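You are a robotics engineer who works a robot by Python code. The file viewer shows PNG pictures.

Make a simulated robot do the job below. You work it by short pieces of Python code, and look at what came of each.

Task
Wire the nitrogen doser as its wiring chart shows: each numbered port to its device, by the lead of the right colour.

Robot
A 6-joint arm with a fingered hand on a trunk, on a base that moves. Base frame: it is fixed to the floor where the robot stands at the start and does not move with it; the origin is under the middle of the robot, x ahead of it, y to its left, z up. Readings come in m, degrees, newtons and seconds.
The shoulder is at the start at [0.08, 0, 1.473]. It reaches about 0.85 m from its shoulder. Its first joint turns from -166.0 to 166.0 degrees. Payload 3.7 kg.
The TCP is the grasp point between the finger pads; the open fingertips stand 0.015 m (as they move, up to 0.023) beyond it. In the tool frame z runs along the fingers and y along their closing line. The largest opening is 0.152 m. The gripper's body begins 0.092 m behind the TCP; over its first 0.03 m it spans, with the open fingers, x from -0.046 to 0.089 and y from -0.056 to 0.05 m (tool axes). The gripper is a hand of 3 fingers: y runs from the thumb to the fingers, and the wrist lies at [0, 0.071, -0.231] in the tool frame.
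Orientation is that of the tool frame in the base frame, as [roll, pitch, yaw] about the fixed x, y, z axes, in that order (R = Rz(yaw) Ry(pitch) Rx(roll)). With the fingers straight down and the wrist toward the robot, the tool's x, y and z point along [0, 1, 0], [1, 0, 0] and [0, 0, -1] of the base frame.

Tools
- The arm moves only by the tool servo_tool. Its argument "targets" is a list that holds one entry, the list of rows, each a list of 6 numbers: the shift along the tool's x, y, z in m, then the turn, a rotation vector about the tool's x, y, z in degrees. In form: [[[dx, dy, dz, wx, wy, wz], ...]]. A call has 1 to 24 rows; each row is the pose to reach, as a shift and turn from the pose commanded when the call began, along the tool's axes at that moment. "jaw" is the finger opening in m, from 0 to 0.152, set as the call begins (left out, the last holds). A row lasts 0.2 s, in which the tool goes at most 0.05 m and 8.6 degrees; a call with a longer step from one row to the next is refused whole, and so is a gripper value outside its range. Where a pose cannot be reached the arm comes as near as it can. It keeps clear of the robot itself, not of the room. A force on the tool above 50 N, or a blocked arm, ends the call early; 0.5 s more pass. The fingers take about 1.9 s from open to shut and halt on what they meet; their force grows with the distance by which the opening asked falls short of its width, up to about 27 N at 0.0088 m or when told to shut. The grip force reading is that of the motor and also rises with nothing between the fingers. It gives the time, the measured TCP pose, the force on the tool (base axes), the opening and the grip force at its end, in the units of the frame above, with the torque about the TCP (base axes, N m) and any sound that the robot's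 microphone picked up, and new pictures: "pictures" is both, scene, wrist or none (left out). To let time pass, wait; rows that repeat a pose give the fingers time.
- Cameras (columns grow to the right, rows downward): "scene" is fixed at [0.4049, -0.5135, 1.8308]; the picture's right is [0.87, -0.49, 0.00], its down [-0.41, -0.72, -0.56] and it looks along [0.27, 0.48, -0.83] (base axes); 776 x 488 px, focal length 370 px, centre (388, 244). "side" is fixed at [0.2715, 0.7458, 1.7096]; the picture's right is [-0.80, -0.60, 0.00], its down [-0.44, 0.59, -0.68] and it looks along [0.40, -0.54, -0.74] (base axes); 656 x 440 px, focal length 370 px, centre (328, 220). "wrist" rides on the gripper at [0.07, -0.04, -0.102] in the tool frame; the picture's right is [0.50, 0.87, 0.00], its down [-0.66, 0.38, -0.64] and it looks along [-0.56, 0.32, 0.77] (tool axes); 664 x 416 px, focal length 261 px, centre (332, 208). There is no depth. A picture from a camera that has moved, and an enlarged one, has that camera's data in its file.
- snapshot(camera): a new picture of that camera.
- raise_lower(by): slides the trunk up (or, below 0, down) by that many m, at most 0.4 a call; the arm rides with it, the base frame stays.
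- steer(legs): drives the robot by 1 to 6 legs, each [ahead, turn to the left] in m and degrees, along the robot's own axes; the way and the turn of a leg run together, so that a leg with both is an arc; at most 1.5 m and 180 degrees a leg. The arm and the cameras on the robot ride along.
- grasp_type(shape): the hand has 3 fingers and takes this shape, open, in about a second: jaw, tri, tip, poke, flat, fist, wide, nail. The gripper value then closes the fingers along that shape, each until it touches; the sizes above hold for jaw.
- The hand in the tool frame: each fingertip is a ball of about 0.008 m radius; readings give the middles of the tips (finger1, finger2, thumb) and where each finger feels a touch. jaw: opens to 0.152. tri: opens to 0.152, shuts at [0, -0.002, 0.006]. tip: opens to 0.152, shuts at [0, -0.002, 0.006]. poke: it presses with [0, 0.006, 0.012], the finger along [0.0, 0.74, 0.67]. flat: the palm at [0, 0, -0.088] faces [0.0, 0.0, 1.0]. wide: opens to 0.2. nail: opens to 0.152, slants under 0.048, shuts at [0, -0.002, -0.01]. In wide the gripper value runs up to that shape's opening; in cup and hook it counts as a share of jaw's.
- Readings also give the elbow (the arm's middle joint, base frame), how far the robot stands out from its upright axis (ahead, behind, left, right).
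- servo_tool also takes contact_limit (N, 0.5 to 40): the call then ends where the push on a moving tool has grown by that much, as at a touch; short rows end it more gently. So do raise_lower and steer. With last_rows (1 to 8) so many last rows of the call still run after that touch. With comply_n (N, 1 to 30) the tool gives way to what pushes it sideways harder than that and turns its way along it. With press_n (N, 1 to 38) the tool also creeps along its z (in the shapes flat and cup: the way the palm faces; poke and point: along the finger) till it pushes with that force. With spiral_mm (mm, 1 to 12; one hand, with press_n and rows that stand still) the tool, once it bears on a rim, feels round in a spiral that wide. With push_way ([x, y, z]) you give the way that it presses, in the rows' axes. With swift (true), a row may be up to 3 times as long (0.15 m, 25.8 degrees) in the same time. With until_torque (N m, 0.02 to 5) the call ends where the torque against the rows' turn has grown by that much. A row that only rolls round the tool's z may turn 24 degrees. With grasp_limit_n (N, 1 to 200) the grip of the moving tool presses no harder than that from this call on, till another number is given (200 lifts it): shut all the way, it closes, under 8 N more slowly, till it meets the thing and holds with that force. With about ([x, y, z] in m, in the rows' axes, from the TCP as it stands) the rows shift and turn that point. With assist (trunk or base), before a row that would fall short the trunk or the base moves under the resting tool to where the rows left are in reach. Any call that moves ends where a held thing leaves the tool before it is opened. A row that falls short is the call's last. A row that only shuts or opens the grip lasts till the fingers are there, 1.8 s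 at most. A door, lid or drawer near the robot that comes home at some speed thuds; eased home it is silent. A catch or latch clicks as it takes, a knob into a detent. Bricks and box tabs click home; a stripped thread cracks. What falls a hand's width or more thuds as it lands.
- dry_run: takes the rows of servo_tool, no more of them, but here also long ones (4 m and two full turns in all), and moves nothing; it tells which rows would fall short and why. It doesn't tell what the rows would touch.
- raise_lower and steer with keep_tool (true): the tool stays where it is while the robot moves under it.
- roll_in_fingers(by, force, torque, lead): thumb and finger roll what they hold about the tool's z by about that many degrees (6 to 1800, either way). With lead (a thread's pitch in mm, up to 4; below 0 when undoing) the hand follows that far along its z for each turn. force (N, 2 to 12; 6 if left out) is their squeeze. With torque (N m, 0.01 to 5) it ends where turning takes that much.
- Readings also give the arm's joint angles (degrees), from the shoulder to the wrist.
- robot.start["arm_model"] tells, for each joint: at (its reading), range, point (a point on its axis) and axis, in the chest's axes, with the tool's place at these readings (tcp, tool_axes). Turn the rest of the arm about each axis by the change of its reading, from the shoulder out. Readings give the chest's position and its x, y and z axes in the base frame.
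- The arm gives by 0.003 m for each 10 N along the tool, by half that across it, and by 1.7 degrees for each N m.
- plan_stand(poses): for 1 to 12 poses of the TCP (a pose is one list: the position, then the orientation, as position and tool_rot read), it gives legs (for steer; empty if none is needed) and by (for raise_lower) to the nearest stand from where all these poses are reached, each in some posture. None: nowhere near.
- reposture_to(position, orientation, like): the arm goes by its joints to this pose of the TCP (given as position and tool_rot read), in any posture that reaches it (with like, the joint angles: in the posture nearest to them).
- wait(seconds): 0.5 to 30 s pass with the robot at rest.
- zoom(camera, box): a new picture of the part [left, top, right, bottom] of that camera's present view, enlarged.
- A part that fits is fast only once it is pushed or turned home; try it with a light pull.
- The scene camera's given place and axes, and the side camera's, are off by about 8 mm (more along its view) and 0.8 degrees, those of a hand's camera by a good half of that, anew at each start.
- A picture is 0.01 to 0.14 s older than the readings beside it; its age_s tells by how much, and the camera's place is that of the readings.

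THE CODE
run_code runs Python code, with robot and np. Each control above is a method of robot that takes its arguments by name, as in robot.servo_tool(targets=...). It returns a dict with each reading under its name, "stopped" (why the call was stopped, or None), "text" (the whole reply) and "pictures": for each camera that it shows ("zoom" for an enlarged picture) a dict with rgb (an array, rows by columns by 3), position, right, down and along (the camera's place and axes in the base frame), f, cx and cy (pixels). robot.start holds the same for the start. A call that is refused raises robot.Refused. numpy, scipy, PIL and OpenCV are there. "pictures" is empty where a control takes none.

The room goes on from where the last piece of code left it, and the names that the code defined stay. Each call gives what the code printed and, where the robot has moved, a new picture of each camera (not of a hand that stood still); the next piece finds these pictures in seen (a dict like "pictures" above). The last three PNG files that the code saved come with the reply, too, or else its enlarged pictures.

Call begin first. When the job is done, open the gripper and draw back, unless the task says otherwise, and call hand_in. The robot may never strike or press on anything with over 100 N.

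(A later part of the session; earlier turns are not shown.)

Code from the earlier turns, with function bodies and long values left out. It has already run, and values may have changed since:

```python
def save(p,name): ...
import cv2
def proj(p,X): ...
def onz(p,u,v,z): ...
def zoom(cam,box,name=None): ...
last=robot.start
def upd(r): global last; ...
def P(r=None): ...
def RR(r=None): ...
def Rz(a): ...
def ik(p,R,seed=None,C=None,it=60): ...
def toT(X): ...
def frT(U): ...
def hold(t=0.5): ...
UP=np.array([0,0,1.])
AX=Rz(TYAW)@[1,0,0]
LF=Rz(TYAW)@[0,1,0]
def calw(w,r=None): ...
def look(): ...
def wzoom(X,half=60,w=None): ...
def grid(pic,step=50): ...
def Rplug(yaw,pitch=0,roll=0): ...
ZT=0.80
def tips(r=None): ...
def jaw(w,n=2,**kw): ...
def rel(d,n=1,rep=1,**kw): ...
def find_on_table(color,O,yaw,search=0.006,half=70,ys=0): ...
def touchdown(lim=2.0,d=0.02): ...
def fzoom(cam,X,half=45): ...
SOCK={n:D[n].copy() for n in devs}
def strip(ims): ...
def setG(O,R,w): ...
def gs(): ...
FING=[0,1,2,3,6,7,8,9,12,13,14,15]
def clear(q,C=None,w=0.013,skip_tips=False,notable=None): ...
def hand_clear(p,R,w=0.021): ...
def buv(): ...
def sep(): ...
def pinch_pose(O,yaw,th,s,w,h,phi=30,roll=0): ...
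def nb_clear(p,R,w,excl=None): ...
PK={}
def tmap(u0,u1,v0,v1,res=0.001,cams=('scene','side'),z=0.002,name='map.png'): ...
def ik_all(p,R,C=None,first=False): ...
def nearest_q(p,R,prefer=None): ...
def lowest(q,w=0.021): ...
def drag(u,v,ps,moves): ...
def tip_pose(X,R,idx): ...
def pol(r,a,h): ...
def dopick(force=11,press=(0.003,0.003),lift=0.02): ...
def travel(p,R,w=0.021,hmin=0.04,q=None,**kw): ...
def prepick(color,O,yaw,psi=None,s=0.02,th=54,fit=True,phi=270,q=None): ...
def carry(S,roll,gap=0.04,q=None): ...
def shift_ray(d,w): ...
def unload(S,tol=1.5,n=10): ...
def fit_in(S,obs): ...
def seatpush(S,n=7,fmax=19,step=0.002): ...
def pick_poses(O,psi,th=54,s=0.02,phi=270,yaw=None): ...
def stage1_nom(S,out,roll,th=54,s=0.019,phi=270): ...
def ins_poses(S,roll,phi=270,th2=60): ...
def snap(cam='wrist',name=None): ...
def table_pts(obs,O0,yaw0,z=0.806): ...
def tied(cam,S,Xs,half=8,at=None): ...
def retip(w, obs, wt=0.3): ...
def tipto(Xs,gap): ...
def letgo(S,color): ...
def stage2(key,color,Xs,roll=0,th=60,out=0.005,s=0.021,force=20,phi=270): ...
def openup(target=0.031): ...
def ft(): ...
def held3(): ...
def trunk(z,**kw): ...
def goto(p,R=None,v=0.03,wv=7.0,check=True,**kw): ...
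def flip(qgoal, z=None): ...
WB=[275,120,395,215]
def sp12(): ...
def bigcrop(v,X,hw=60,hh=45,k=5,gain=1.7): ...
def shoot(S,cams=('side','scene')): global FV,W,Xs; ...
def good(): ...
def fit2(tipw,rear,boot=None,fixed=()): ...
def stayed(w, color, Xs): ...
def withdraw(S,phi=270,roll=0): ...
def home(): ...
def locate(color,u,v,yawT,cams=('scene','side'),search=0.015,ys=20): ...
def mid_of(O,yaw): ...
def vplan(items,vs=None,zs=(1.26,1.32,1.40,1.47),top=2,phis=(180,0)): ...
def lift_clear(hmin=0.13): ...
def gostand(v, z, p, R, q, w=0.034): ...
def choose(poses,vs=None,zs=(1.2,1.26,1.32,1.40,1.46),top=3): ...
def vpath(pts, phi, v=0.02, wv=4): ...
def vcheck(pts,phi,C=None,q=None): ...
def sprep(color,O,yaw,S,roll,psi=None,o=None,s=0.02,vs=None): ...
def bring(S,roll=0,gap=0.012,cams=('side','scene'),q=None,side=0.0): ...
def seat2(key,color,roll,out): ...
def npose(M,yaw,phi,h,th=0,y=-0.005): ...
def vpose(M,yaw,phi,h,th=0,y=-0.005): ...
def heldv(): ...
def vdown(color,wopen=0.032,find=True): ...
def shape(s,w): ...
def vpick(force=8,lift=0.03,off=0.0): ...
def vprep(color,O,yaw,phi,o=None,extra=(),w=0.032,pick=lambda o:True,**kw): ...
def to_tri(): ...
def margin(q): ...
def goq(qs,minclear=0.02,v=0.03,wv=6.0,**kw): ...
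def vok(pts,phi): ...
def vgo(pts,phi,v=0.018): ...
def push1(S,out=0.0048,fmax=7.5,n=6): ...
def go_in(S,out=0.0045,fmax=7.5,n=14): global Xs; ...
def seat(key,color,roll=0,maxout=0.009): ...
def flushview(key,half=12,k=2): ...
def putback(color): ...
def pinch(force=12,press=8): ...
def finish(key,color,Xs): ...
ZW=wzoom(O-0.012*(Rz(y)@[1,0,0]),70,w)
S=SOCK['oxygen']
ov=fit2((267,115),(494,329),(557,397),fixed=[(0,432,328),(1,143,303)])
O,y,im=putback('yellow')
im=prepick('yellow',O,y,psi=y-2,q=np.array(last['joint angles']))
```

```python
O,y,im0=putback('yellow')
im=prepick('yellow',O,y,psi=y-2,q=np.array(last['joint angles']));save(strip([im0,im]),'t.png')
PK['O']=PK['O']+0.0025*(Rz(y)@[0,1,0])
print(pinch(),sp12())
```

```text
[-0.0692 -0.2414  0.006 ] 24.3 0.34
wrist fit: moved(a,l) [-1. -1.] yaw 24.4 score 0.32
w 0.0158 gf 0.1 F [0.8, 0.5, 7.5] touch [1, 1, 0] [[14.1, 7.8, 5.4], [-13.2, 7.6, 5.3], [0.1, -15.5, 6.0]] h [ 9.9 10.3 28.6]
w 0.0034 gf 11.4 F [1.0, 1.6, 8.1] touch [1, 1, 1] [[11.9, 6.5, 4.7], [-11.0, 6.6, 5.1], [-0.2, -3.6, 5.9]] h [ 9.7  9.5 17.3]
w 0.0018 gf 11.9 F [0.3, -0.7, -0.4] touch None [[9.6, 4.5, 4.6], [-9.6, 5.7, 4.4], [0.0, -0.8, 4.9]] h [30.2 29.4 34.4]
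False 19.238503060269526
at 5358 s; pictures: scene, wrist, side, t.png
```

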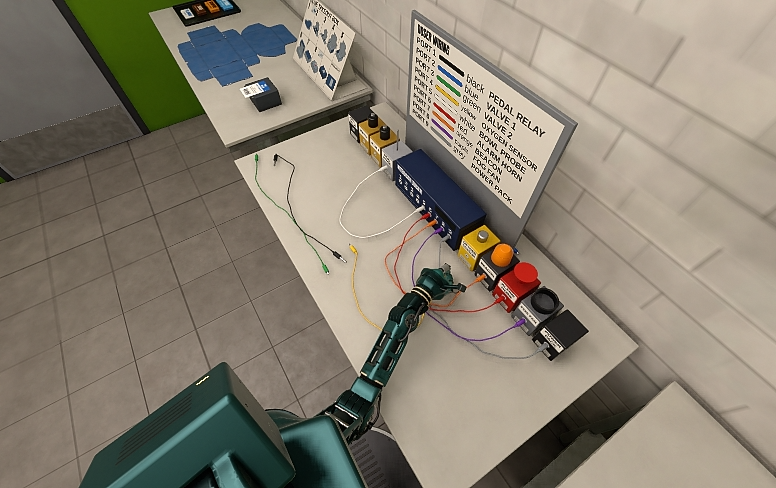

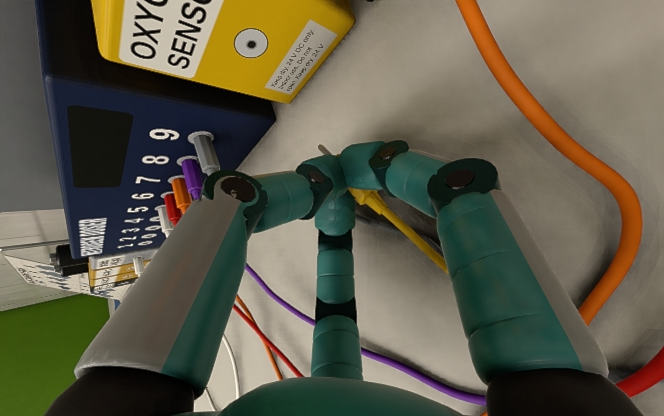

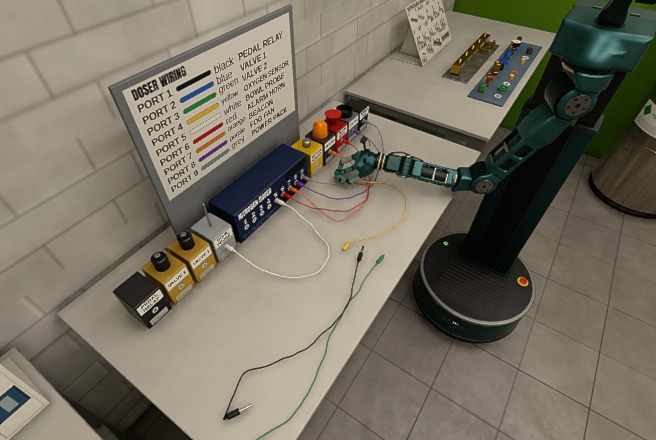

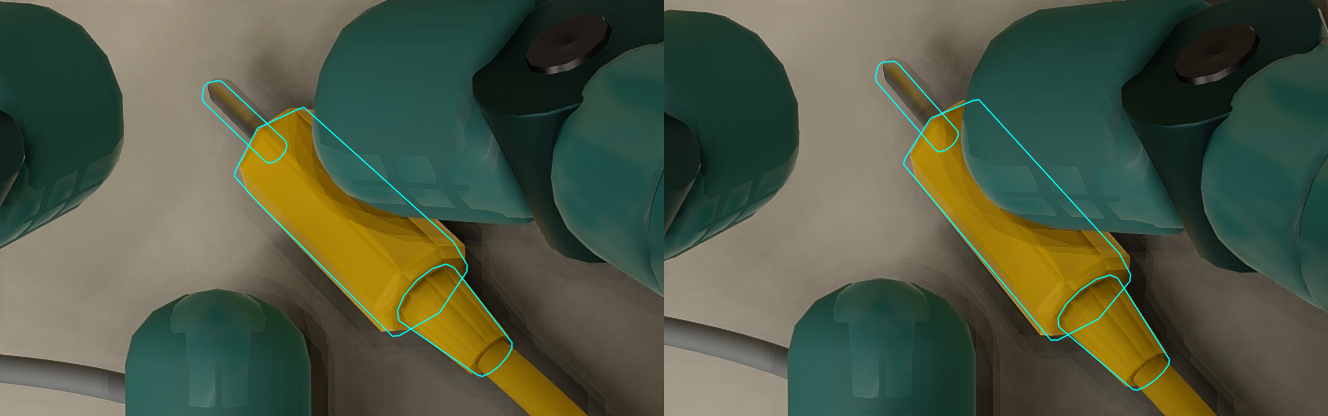

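```python
O,y,im0=putback('yellow')
im=prepick('yellow',O,y,psi=y-7.5,s=0.0235,q=np.array(last['joint angles']));save(strip([im0,im]),'t.png')
print(pinch(force=7,press=11),sp12())
```

```text
[-0.0721 -0.2395  0.006 ] 27.7 0.34
wrist fit: moved(a,l) [0.9 1. ] yaw 27.6 score 0.33
w 0.016 gf 0.0 F [-0.1, 0.2, 9.3] touch [1, 1, 0] [[14.0, 8.4, 6.0], [-13.7, 7.5, 5.4], [0.0, -17.8, 5.5]] h [ 8.9 10.  30.4]
w 0.0021 gf 7.0 F [-0.2, -0.3, 11.0] touch [1, 1, 1] [[12.1, 6.9, 6.6], [-11.8, 6.3, 4.7], [-0.4, -3.6, 6.0]] h [ 9.1 10.8 18.1]
w 0.0009 gf 7.3 F [-0.3, 0.0, 0.5] touch None [[8.9, 5.0, 5.1], [-10.4, 5.5, 4.9], [0.5, -2.5, 4.7]] h [18.3 17.9 24.6]
True 19.307511491644902
at 5377 s; pictures: scene, wrist, side, t.png
```

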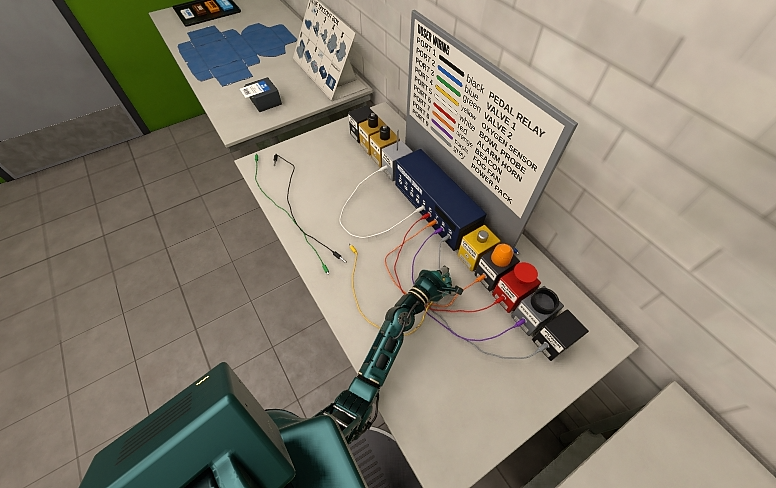

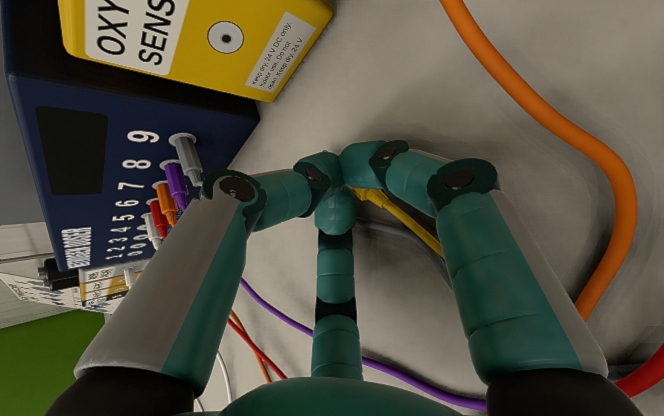

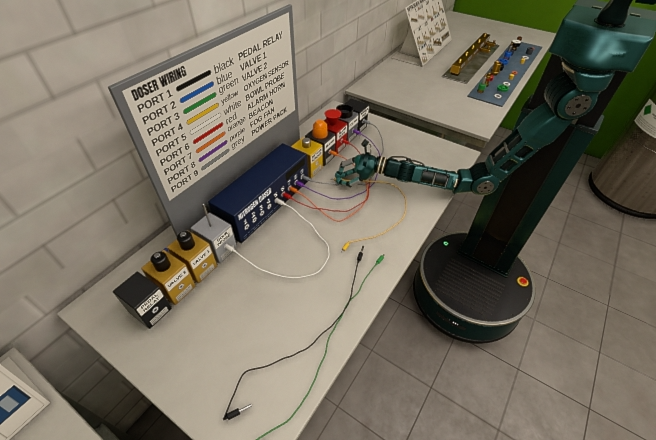

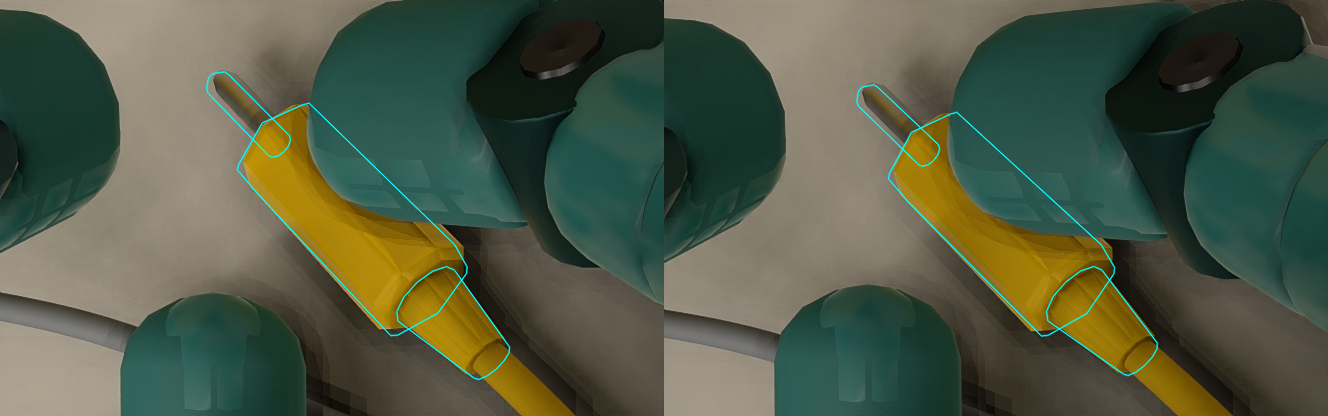

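```python
ZWw=ZW;Ow=frT([-0.0815,0.2762,0.006]);yw=-4.0
jaw(0.024,4,grasp_limit_n=200);rel([0,0,0.004],n=2);hold()
O,y,sc_,im=find_on_table('yellow',O,y,search=0.008,ys=20);print(toT(O),y,sc_)
w=look();ZY=wzoom(O-0.022*(Rz(y)@[1,0,0]),40,w)
def hexov(pic,O,y,roll,r=0.0065,gain=1.8):
    im=np.clip(pic['rgb']*gain,0,255).astype(np.uint8).copy();R=Rz(y)
    for k in range(6):
        a=np.radians(roll+60*k);d=R@[0,np.cos(a)*r,np.sin(a)*r]
        p1=proj(pic,O+d-R[:,0]*0.0265);cv2.circle(im,tuple(np.round(p1).astype(int).tolist()),3,(255,0,0),-1)
    return im
save(strip([hexov(ZY,O,y,0),hexov(ZWw,Ow,yw,0)]),'t.png')
```

```text
[-0.0749 -0.2375  0.006 ] 31.545179106374647 0.34024739999724835
at 5380 s; pictures: scene, wrist, side, t.png
```

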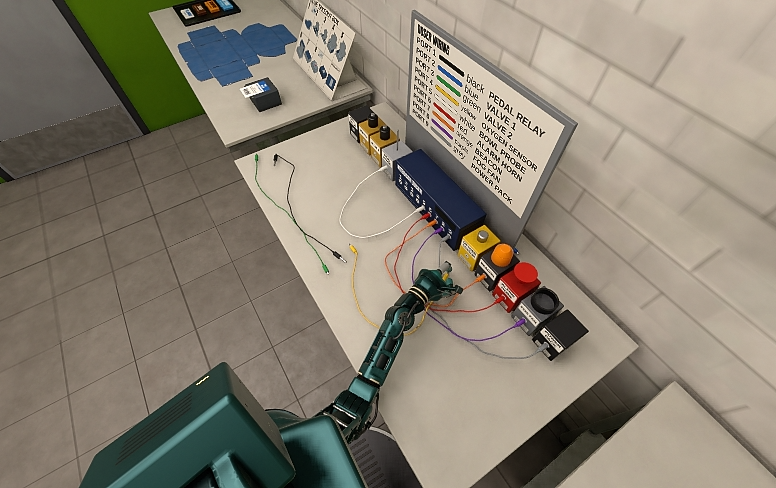

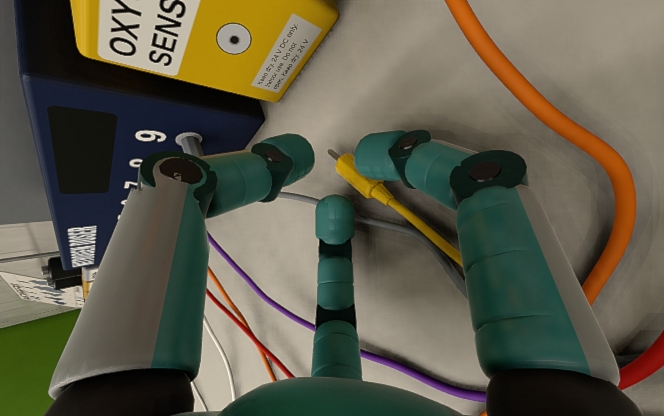

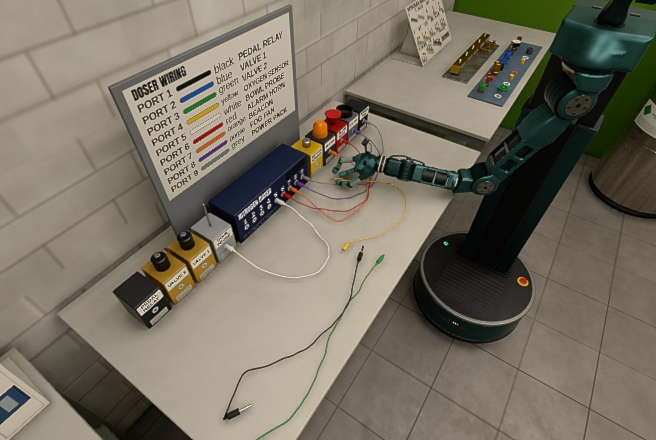

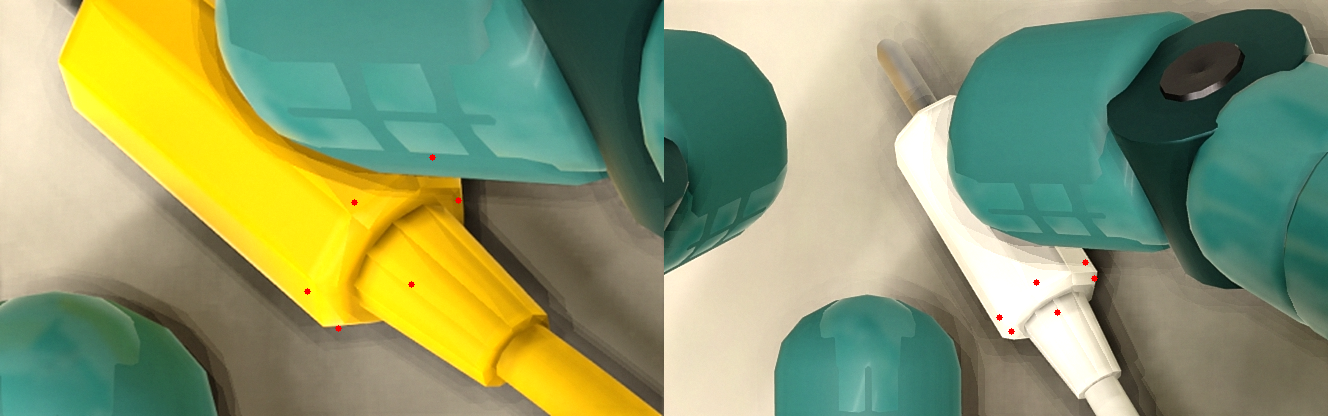

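```python
for th in (46,54,60,64):
    p,R=pinch_pose(O-0.02*(Rz(y)@[1,0,0]),y-5,th,0,0.021,0.008,270,0)
    q,e=ik(p,R,np.array(last['joint angles']));print(th,hand_clear(p,R,0.021),nb_clear(p,R,0.021),round(e,4),round(margin(q)),clear(q,None,0.021,skip_tips=True,notable=FING))
def pinch(force=12,press=8,lift=0.022):
    O,yaw,psi,s,w,th,rl=[PK[k] for k in ('O','yaw','psi','s','w','th','rl')]
    M=O-s*(Rz(yaw)@[1,0,0])
    goto(*pinch_pose(M,psi,th,0,w,0.015,270,0),v=0.015);touchdown(3,0.014)
    if w>0.023: rel([0,0,-0.0012],n=2,rep=2,jaw=0.021,grasp_limit_n=200)
    rel([0,0,-0.003],n=2,rep=2,jaw=0.017,grasp_limit_n=200)
    dn=[float(x) for x in RR().T@(-UP)]
    upd(robot.servo_tool(targets=[[[0]*6]*2],press_n=press,push_way=dn));ft()
    upd(robot.servo_tool(targets=[[[0]*6]*5],jaw=0.0,grasp_limit_n=force,press_n=press,push_way=dn));ft()
    rel([0,0,lift],n=7);hold();ft()
    mid=tips()[:2].mean(0);setG(mid+(s-0.001)*(Rz(psi)@[1,0,0])-UP*0.0045,Rplug(psi),dict(p=P(),R=RR()))
    return good()
def good(): return last['gripper_force']>3 and sp12()>20.6
im=prepick('yellow',O,y,psi=y-6,s=0.018,th=62,q=np.array(last['joint angles']));save(im,'t.png')
print(pinch(lift=0.016),sp12())
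```

```text
46 (0.0579, 'table', 4) (50.7, -1.8, 64.1) 0.0058 0 (0.039, 'table', 26)
54 (0.0456, 'table', 4) (53.8, -1.7, 67.5) 0.0 12 (0.0357, 'table', 29)
60 (0.023, 'table', 21) (55.8, -1.7, 69.7) 0.0 11 (0.018, 'table', 32)
64 (0.0064, 'table', 21) (57.1, -3.7, 71.3) 0.0172 0 (0.0016, 'table', 32)
wrist fit: moved(a,l) [0.2 0.9] yaw 32.2 score 0.22
w 0.0165 gf 0.1 F [1.2, -0.1, 5.3] touch [1, 0, 0] [[14.6, 7.2, 6.8], [-13.8, 7.3, 5.6], [0.1, -16.8, 6.0]] h [10.6 11.2 32.3]
w 0.0022 gf 11.8 F [0.7, 0.1, 8.4] touch [1, 1, 1] [[11.3, 6.3, 4.6], [-11.3, 6.5, 5.0], [0.1, -0.4, 4.7]] h [11.3 10.9 17.2]
w 0.0015 gf 12.1 F [0.3, 0.7, -0.8] touch [1, 1, 0] [[9.9, 5.6, 5.3], [-9.4, 5.8, 5.1], [-0.1, 2.1, 2.7]] h [22.9 22.9 27.3]
False 19.30207242759181
at 5393 s; pictures: scene, wrist, side, t.png
```

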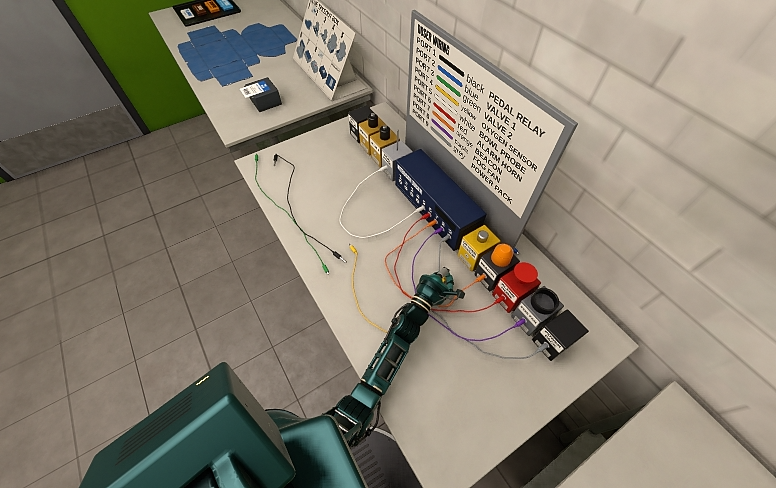

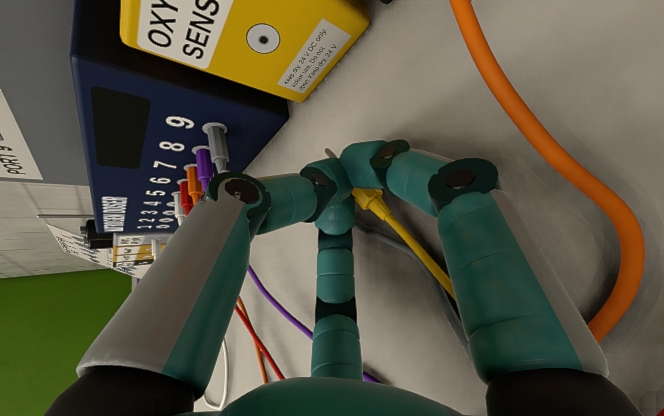

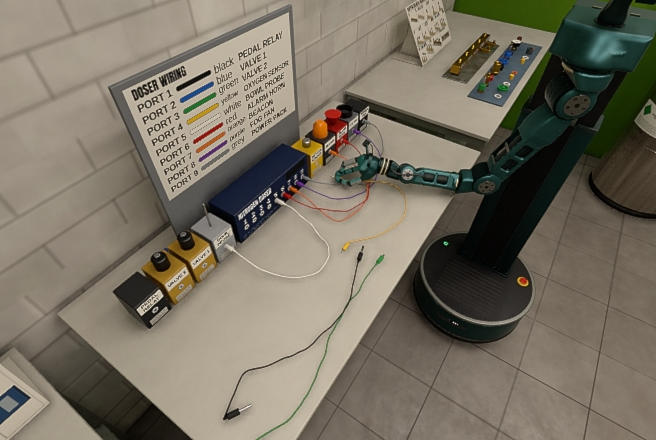

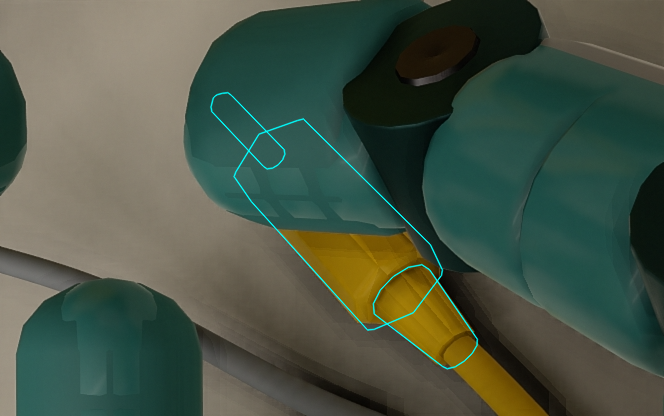

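```python
O,y,im0=putback('yellow')
p,R=pinch_pose(O-0.03*(Rz(y)@[1,0,0]),y-8,54,0.02,0.021,0.06,270,0);print(ik(p,R,np.array(last['joint angles'])))
goto(p,R,v=0.01,wv=3);jaw(0.04,4,grasp_limit_n=200);hold()
w=look();W1=wzoom(frT([-0.115,-0.25,0.003]),130,w)
F1=fzoom('side',frT([-0.115,-0.25,0.003]),35);F2=fzoom('scene',frT([-0.115,-0.25,0.003]),45)
save(grid(np.clip(W1['rgb']*1.3,0,255).astype(np.uint8)),'v0.png');save(grid(F1['rgb'].copy()),'v1.png');save(grid(F2['rgb'].copy()),'v2.png')
```

```text
[-0.0757 -0.2363  0.006 ] 32.9 0.31
(array([  61.7595,   13.9659,    0.    ,  102.5284, -164.    ,   22.5917,    7.3112]), 0.11126698486130612)
DRY: would fall short: row 1, 2, 3, 4, 5 (row 1: the arm can't take that pose from this posture; short by 0.006 m and 1.0 degrees; another posture of the arm reaches the last pose; with assist the robot looks for a place from which the rows are in reach)
fingertips at the last pose, as now bent (base frame): [[0.833, -0.143, 0.86], [0.819, -0.111, 0.86], [0.842, -0.119, 0.884]]
Traceback (most recent call last):
  File "code263", line 3, in <module>
    goto(p,R,v=0.01,wv=3);jaw(0.04,4,grasp_limit_n=200);hold()
    ~~~~^^^^^^^^^^^^^^^^^
  File "code151", line 13, in goto
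    if not dry_ok(t): print('DRY:',t);raise RuntimeError('unreachable')
                                      ^^^^^^^^^^^^^^^^^^^^^^^^^^^^^^^^^
RuntimeError: unreachable
at 5398 s; pictures: scene, wrist, side, 8739_zoom.png
```

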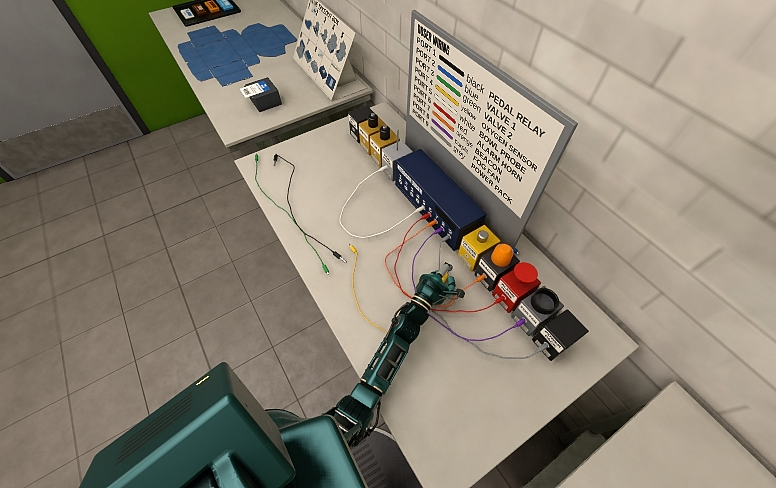

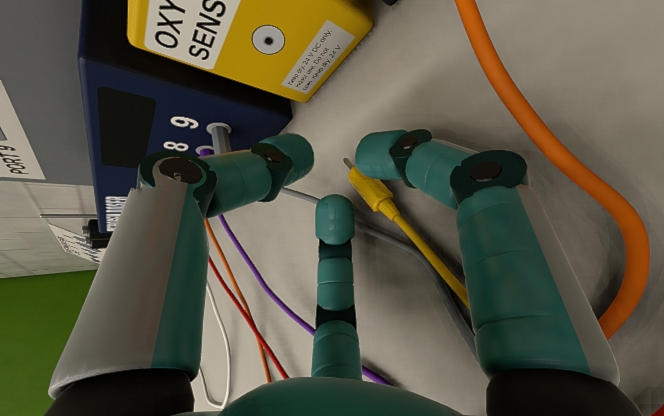

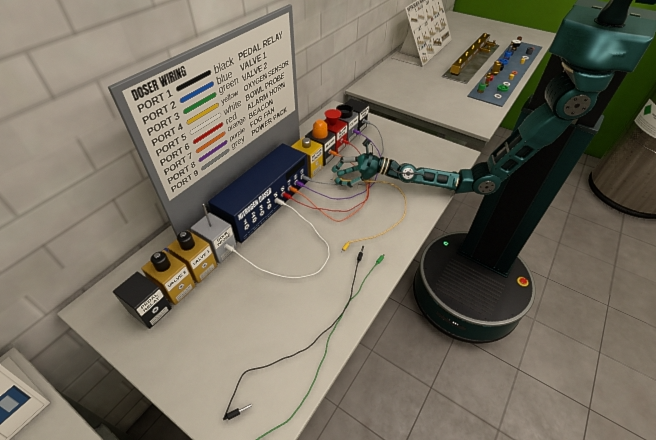

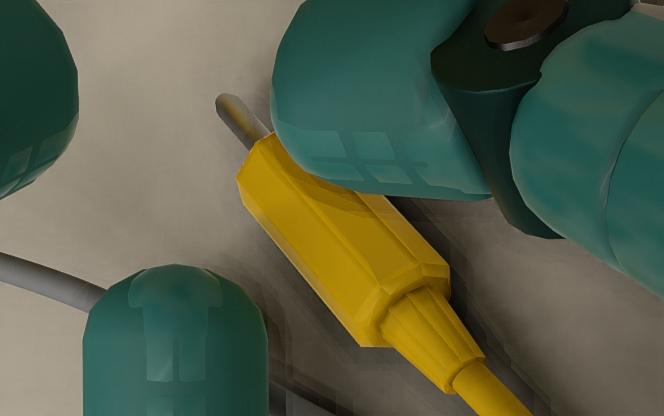

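```python
print(last['joint angles'],buv(),last['chest position'],clear(np.array(last['joint angles']),None,0.021,skip_tips=True,notable=FING))
q=np.array(last['joint angles']);print(ik(P()+UP*0.02,RR(),q))
M=O-0.03*(Rz(y)@[1,0,0])
poses=[pinch_pose(M,ps,54,0,0.021,h,270,0) for ps,h in ((25,0.07),(25,0.008),(35,0.008),(35,0.03))]+ins_poses(SOCK['oxygen'],0)
o=choose(poses,vs=[-0.8,-0.75,-0.7,-0.65,-0.6,-0.3,-0.2,-0.1],zs=(1.16,1.2,1.26,1.32),top=6)
```

```text
[61.1, 16.8, 0.0, 79.8, -142.9, -6.6, -37.7] [-0.6655 -0.5943 87.88  ] [0.2979, -0.489, 1.1992] (0.0228, 'table', 32)
(array([ 61.0158,  16.7655,   0.    ,  84.4771, -99.8064,  -4.1543, -80.928 ]), 8.08635595145972e-07)
(np.float64(9.6), np.float64(-0.666), -0.2, 1.2, 11, 0.0344, 0.0088) [120.  21.  91.  79. -55. 114.] [104.  21.  80.  89. -16.  94.]
(np.float64(9.3), np.float64(-0.666), -0.2, 1.26, 10, 0.0423, 0.0088) [120.  20.  80.  88. -54.  99.] [104.  22.  66. 129. -20.  52.]
(np.float64(-1.2), np.float64(-0.666), -0.2, 1.16, 13, -0.0, -0.0) [120.  23.  96.  74. -57. 123.] [104.  22.  87.  62. -18. 122.]
(np.float64(-15.3), np.float64(-0.666), -0.1, 1.16, -14, 0.0102, 0.0088) [130.  33.  79.  84. -65. 112.] [116.  28.  76.  84. -28. 102.]
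(np.float64(-15.3), np.float64(-0.666), -0.1, 1.2, -14, 0.0423, 0.0088) [130.  32.  72.  88. -64. 104.] [116.  28.  68. 100. -28.  84.]
at 5398 s; pictures: none, as the robot has not moved
```

```python
trunk(1.30);home();print(last['joint angles'])
tmap(-0.42,0.02,-0.42,0.08,res=0.0005)
```

```text
[110.0, -0.1, 0.0, 120.8, 74.4, -53.1, 115.5]
at 5410 s; pictures: scene, wrist, side, map.png
```

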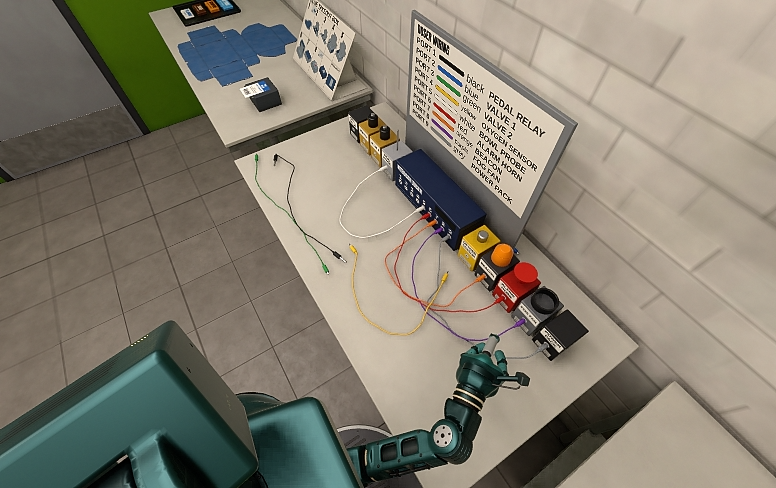

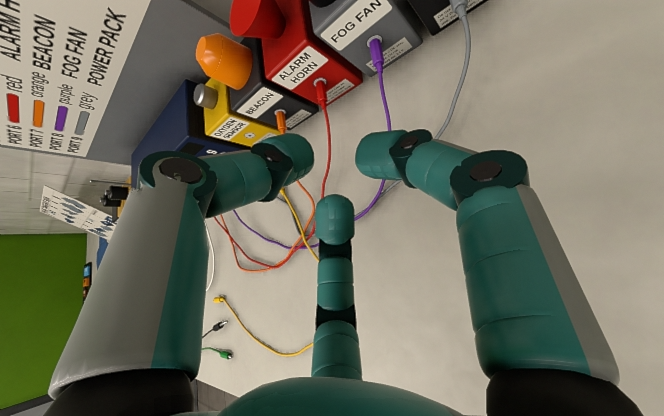

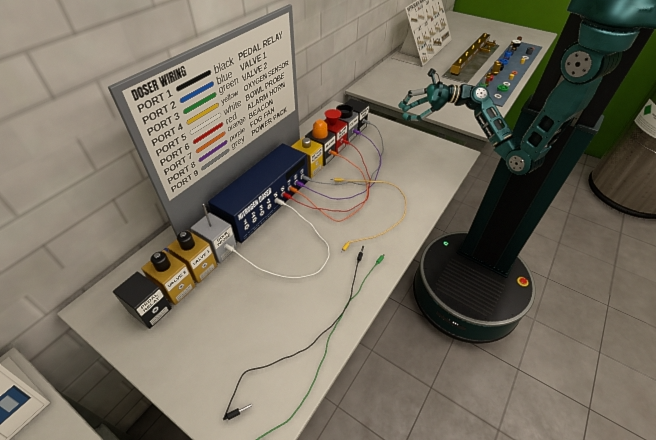

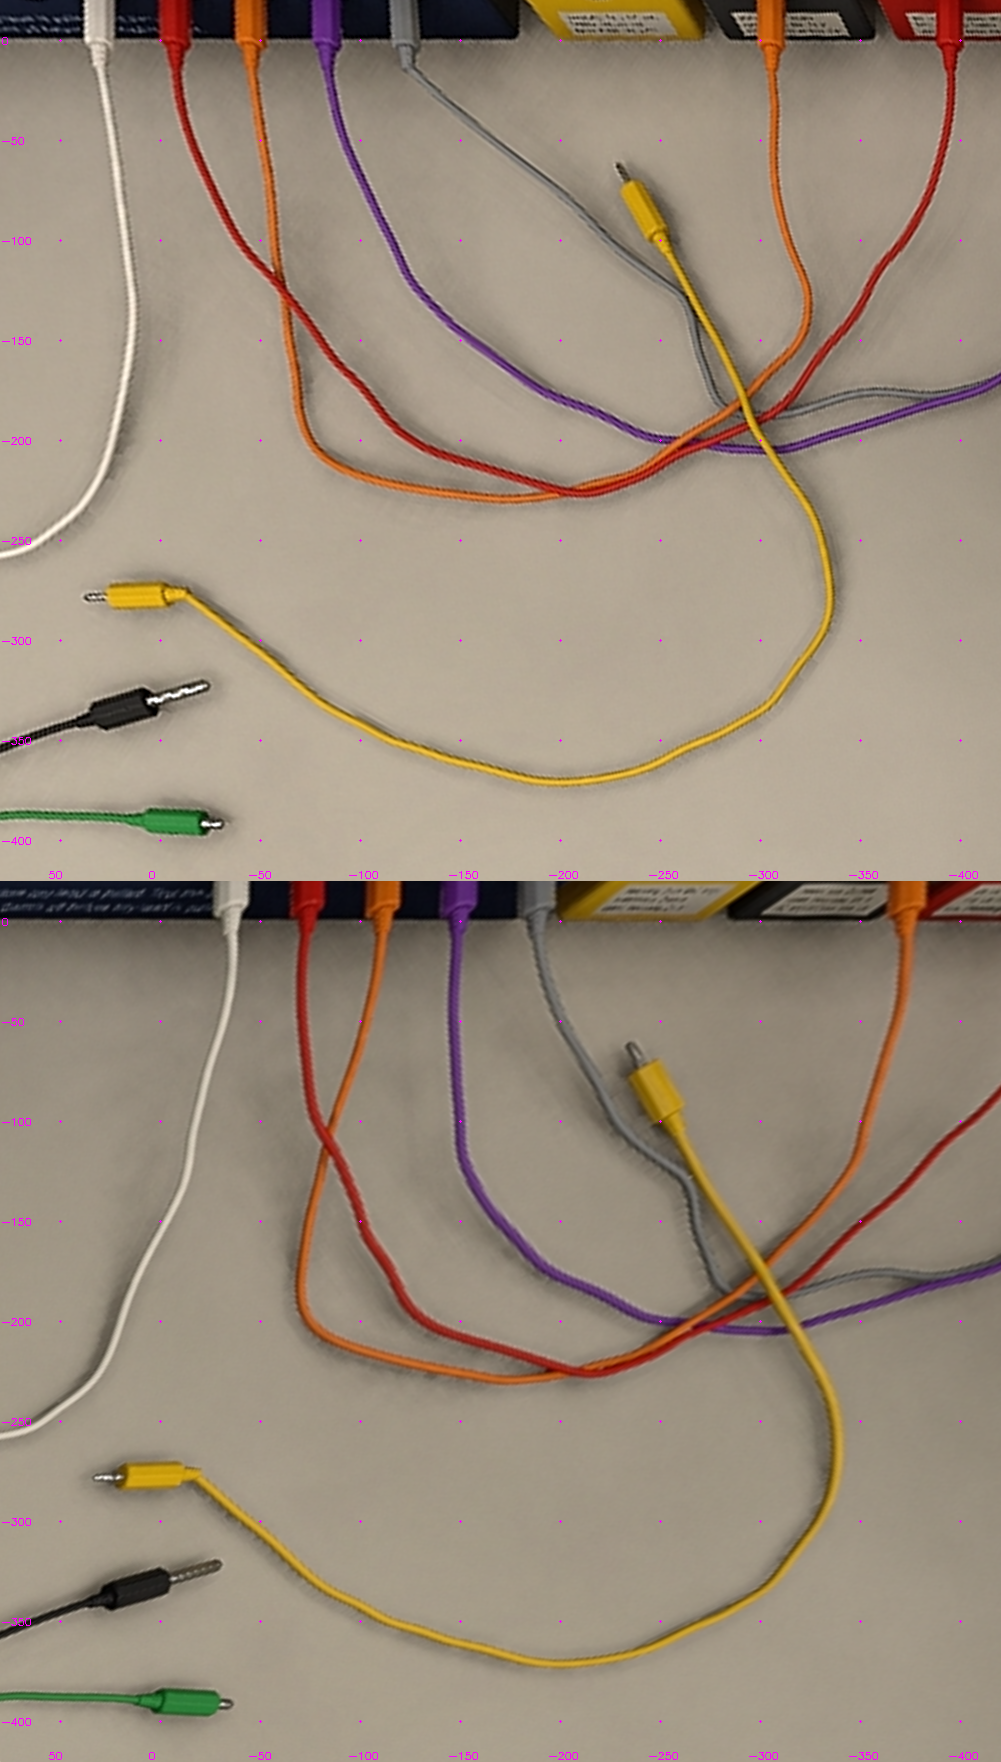

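```python
M=O-0.02*(Rz(y)@[1,0,0]);M2=frT([-0.152,-0.269,0.006])
poses=[pinch_pose(M,23,54,0,0.021,h,270,0) for h in (0.065,0.008)]+[pinch_pose(M2,15,54,0,0.021,h,270,0) for h in (0.03,0.008)]+ins_poses(SOCK['oxygen'],0)
oo=choose(poses,vs=[-0.75,-0.7,-0.65,-0.6,-0.55,-0.35,-0.3,-0.25,-0.2,-0.15],zs=(1.2,1.23,1.26,1.32),top=8)
```

```text
(np.float64(11.9), np.float64(-0.666), -0.2, 1.32, 13, 0.0423, 0.0088) [118.  21.  64.  99. -51.  80.] [104.  27.  43. 151. -34.  28.]
(np.float64(10.4), np.float64(-0.666), -0.2, 1.23, 12, 0.0423, 0.0088) [118.  20.  85.  83. -50. 106.] [104.  21.  73. 111. -17.  71.]
(np.float64(9.6), np.float64(-0.666), -0.2, 1.2, 11, 0.0306, 0.0088) [118.  21.  90.  78. -51. 114.] [104.  21.  80.  89. -16.  94.]
(np.float64(9.4), np.float64(-0.666), -0.65, 1.2, 10, 0.0348, 0.0088) [  53.   24.   84.  -46.  -20. -137.] [  48.   47.   32. -116.  -45.  -63.]
(np.float64(9.3), np.float64(-0.666), -0.2, 1.26, 10, 0.0423, 0.0088) [118.  19.  79.  88. -50.  98.] [104.  22.  66. 129. -20.  52.]
(np.float64(5.2), np.float64(-0.666), -0.6, 1.2, 5, 0.031, 0.0088) [  59.   20.   91.  -27.  -19. -155.] [  52.   36.   53. -108.  -37.  -75.]
(np.float64(5.0), np.float64(-0.666), -0.25, 1.32, 6, 0.0423, 0.0088) [111.  16.  71. -81.  44. -98.] [  97.   23.   49.  -19.   29. -162.]
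(np.float64(4.9), np.float64(-0.666), -0.6, 1.26, 5, 0.0423, 0.0088) [  59.   19.   80.  -60.  -10. -121.] [  52.   45.   22. -130.  -48.  -46.]
at 5410 s; pictures: none, as the robot has not moved
```

```python
o=oo[1]
gostand(o[2],o[3],*poses[0],o[7][0],w=0.021)
im=prepick('yellow',O,y,psi=25,q=np.array(last['joint angles']));print(last['joint angles'],PK)
w=look();W1=wzoom(frT([-0.135,-0.262,0.003]),150,w)
im1=np.clip(W1['rgb']*1.3,0,255).astype(np.uint8).copy()
for uu,vv in ((-0.135,-0.2655),(-0.152,-0.269),(-0.165,-0.272)):
    cv2.circle(im1,tuple(np.round(proj(W1,frT([uu,vv,0.002]))).astype(int).tolist()),3,(255,0,0),-1)
save(strip([im,grid(im1)]),'t.png')
```

```text
base [-0.661 -0.197 89.38 ] 
wrist fit: moved(a,l) [ 1.1 -0.7] yaw 32.9 score 0.34
[120.7, 21.0, 0.0, 73.7, 91.5, -53.3, 93.1] {'O': array([ 0.8707, -0.1012,  0.806 ]), 'yaw': 32.911078105906114, 'psi': 25, 's': 0.02, 'w': 0.021, 'th': 54, 'rl': 0, 'phi': 0}
at 5420 s; pictures: scene, wrist, side, t.png
```

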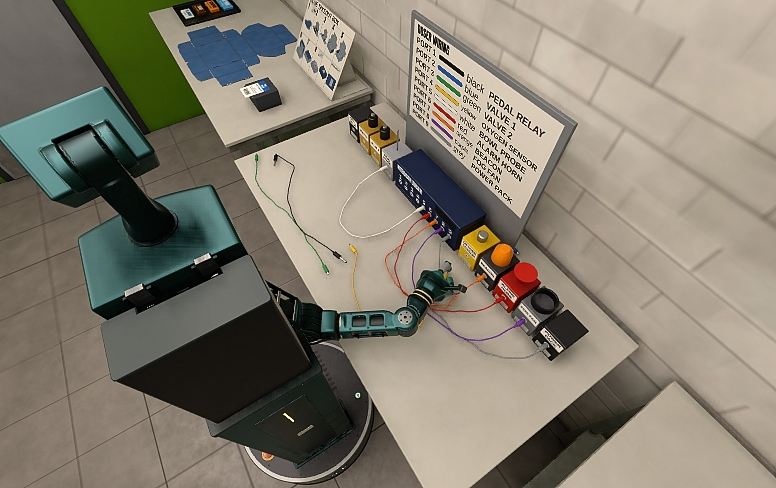

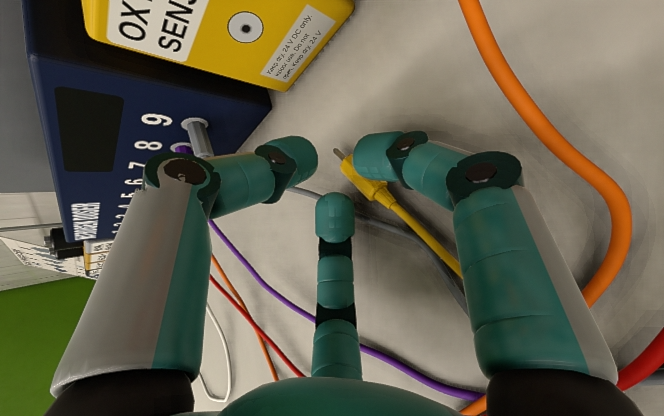

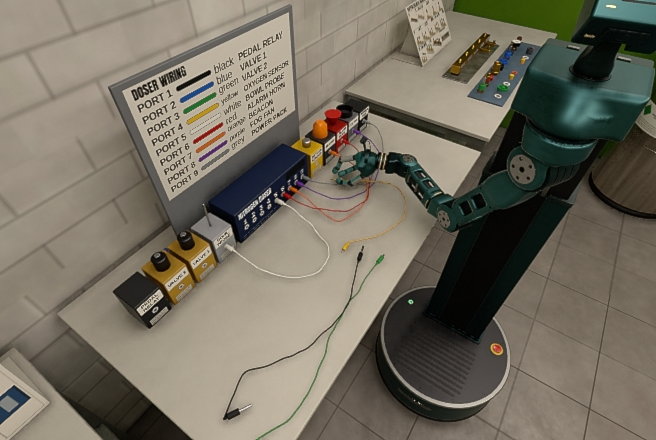

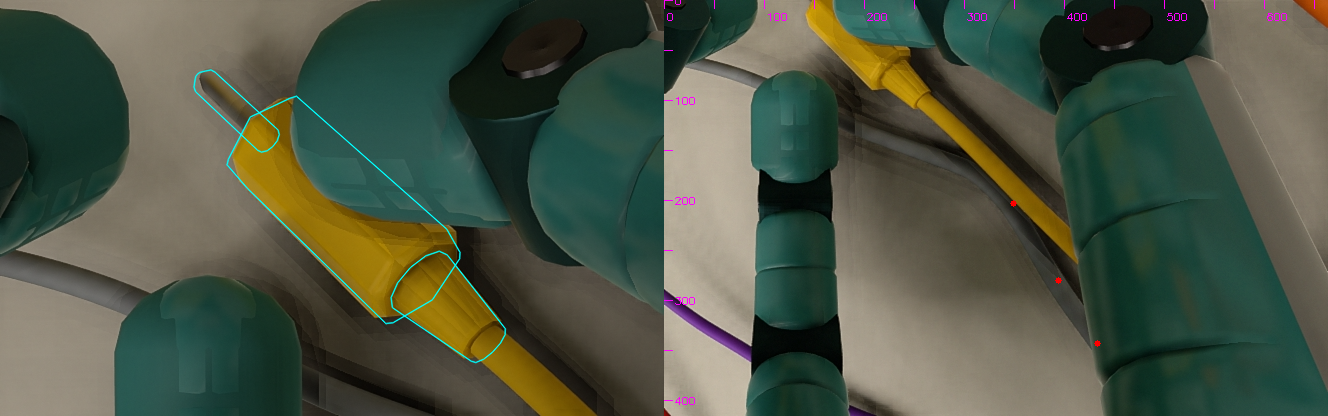

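```python
GP=[onz(W1,u_,v_,ZT+0.002) for u_,v_ in ((312,178),(335,212),(380,277),(415,325))]
print([toT(p).round(4) for p in GP])
print(pinch(lift=0.02),sp12())
W=calw(zoom('wrist',WB));save(grid(np.clip(W['rgb']*1.5,0,255).astype(np.uint8)),'v0.png')
```

```text
[array([-0.1278, -0.2593,  0.002 ]), array([-0.1361, -0.2618,  0.002 ]), array([-0.151 , -0.2664,  0.002 ]), array([-0.1612, -0.2698,  0.002 ])]
w 0.0181 gf 0.1 F [-1.3, -0.1, 7.1] touch [1, 1, 0] [[13.8, 7.3, 5.8], [-13.4, 8.3, 6.3], [0.3, -16.5, 6.0]] h [10.   8.8 29.2]
w 0.0037 gf 12.2 F [0.7, 0.7, 9.6] touch [1, 1, 1] [[12.7, 7.7, 4.8], [-11.2, 6.2, 4.6], [0.7, -3.5, 6.8]] h [ 9.9 11.1 17.8]
w 0.0018 gf 11.7 F [-0.2, 0.0, 0.1] touch [1, 0, 0] [[11.0, 5.8, 5.1], [-8.7, 5.6, 4.9], [0.1, -0.2, 3.2]] h [25.1 25.4 31.1]
False 19.70203035222512
at 5430 s; pictures: scene, wrist, side, v0.png
```

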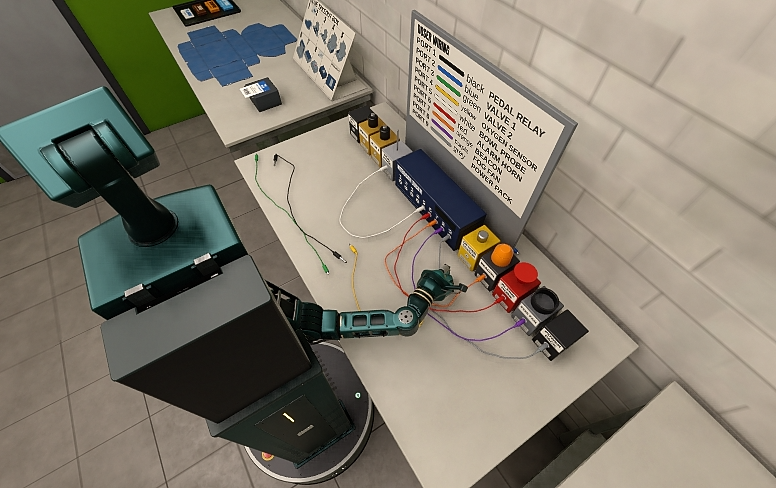

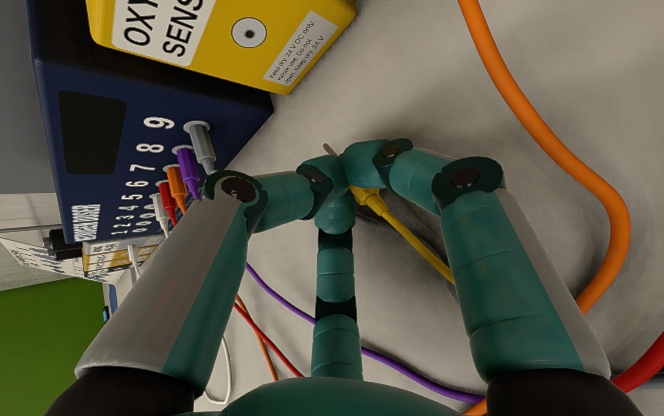

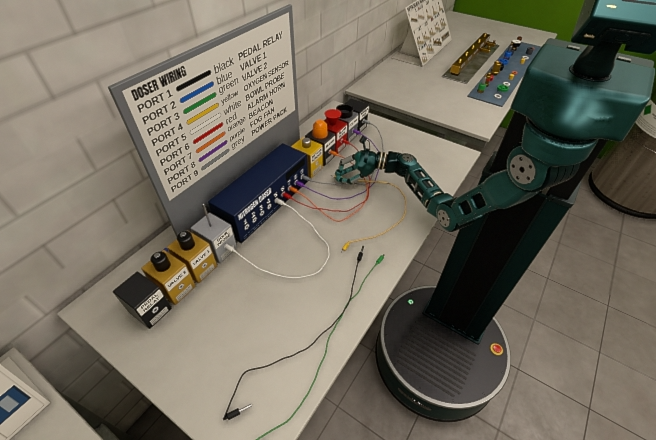

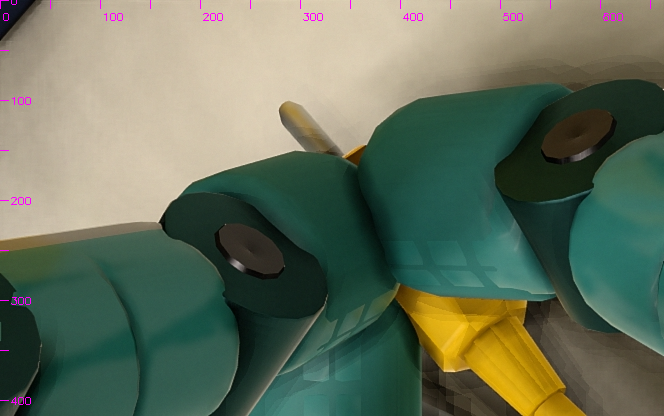

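```python
def reseat(Mt,psi_new,psi_old,s=0.02,force=12,press=7,wo=0.014):
    mid=tips()[:2].mean(0);D=Rz(psi_new-psi_old);T=np.array(Mt);T[2]=ZT+0.026
    goto(T+D@(P()-mid),D@RR(),v=0.005,wv=1.5);hold();ft()
    W=calw(zoom('wrist',[270,110,470,290]));im0=np.clip(W['rgb']*1.5,0,255).astype(np.uint8)
    rel([0,0,-(tips()[:2,2].mean()-ZT-0.0165)],n=4,rep=1,contact_limit=2.5);hold();ft()
    jaw(wo,3,grasp_limit_n=200);ft()
    touchdown(3,0.010);ft()
    dn=[float(x) for x in RR().T@(-UP)]
    upd(robot.servo_tool(targets=[[[0]*6]*2],press_n=press,push_way=dn));ft()
    upd(robot.servo_tool(targets=[[[0]*6]*5],jaw=0.0,grasp_limit_n=force,press_n=press,push_way=dn));ft()
    rel([0,0,0.022],n=7);hold();ft()
    mid=tips()[:2].mean(0);setG(mid+(s-0.001)*(Rz(psi_new)@[1,0,0])-UP*0.002,Rplug(psi_new),dict(p=P(),R=RR()))
    W=calw(zoom('wrist',[270,110,470,290]));save(strip([im0,np.clip(W['rgb']*1.5,0,255).astype(np.uint8)]),'t.png')
    return good()
print(reseat(frT([-0.150,-0.2665,0]),20,25),sp12())
```

```text
w 0.0018 gf 12.6 F [-0.3, 0.6, -0.2] touch [1, 0, 0] [[11.0, 5.8, 5.1], [-8.7, 5.6, 4.9], [0.1, -0.2, 3.2]] h [26.  26.3 32. ]
w 0.0017 gf 12.2 F [-0.3, 0.8, 2.2] touch None [[10.8, 6.4, 5.3], [-8.7, 5.6, 4.9], [0.1, -0.2, 3.2]] h [17.2 18.1 23.8]
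w 0.0138 gf 0.2 F [-0.2, -0.4, 0.4] touch None [[14.2, 7.2, 7.0], [-13.1, 7.5, 5.9], [0.5, -14.3, 6.2]] h [14.1 14.4 31.9]
w 0.0138 gf 0.1 F [0.6, -0.2, 2.1] touch [1, 1, 0] [[12.5, 7.4, 5.9], [-13.1, 7.5, 5.9], [0.5, -14.3, 6.2]] h [10.1  9.9 27.4]
w 0.0143 gf 0.1 F [0.7, 1.4, 5.0] touch [1, 1, 0] [[12.5, 7.4, 5.9], [-13.1, 7.5, 5.9], [0.5, -14.3, 6.2]] h [ 8.3  8.3 25.8]
w 0.0025 gf 12.2 F [0.8, 0.8, 7.1] touch [1, 1, 1] [[11.1, 7.0, 6.0], [-11.6, 6.7, 6.0], [0.7, -3.1, 6.0]] h [ 8.4  8.5 16.5]
w 0.0018 gf 11.6 F [0.0, 0.8, -0.9] touch [0, 1, 0] [[10.1, 5.6, 4.6], [-9.7, 5.4, 4.9], [0.4, -0.8, 4.3]] h [28.8 28.7 34.1]
False 19.803282556182445
at 5444 s; pictures: scene, wrist, side, t.png
```

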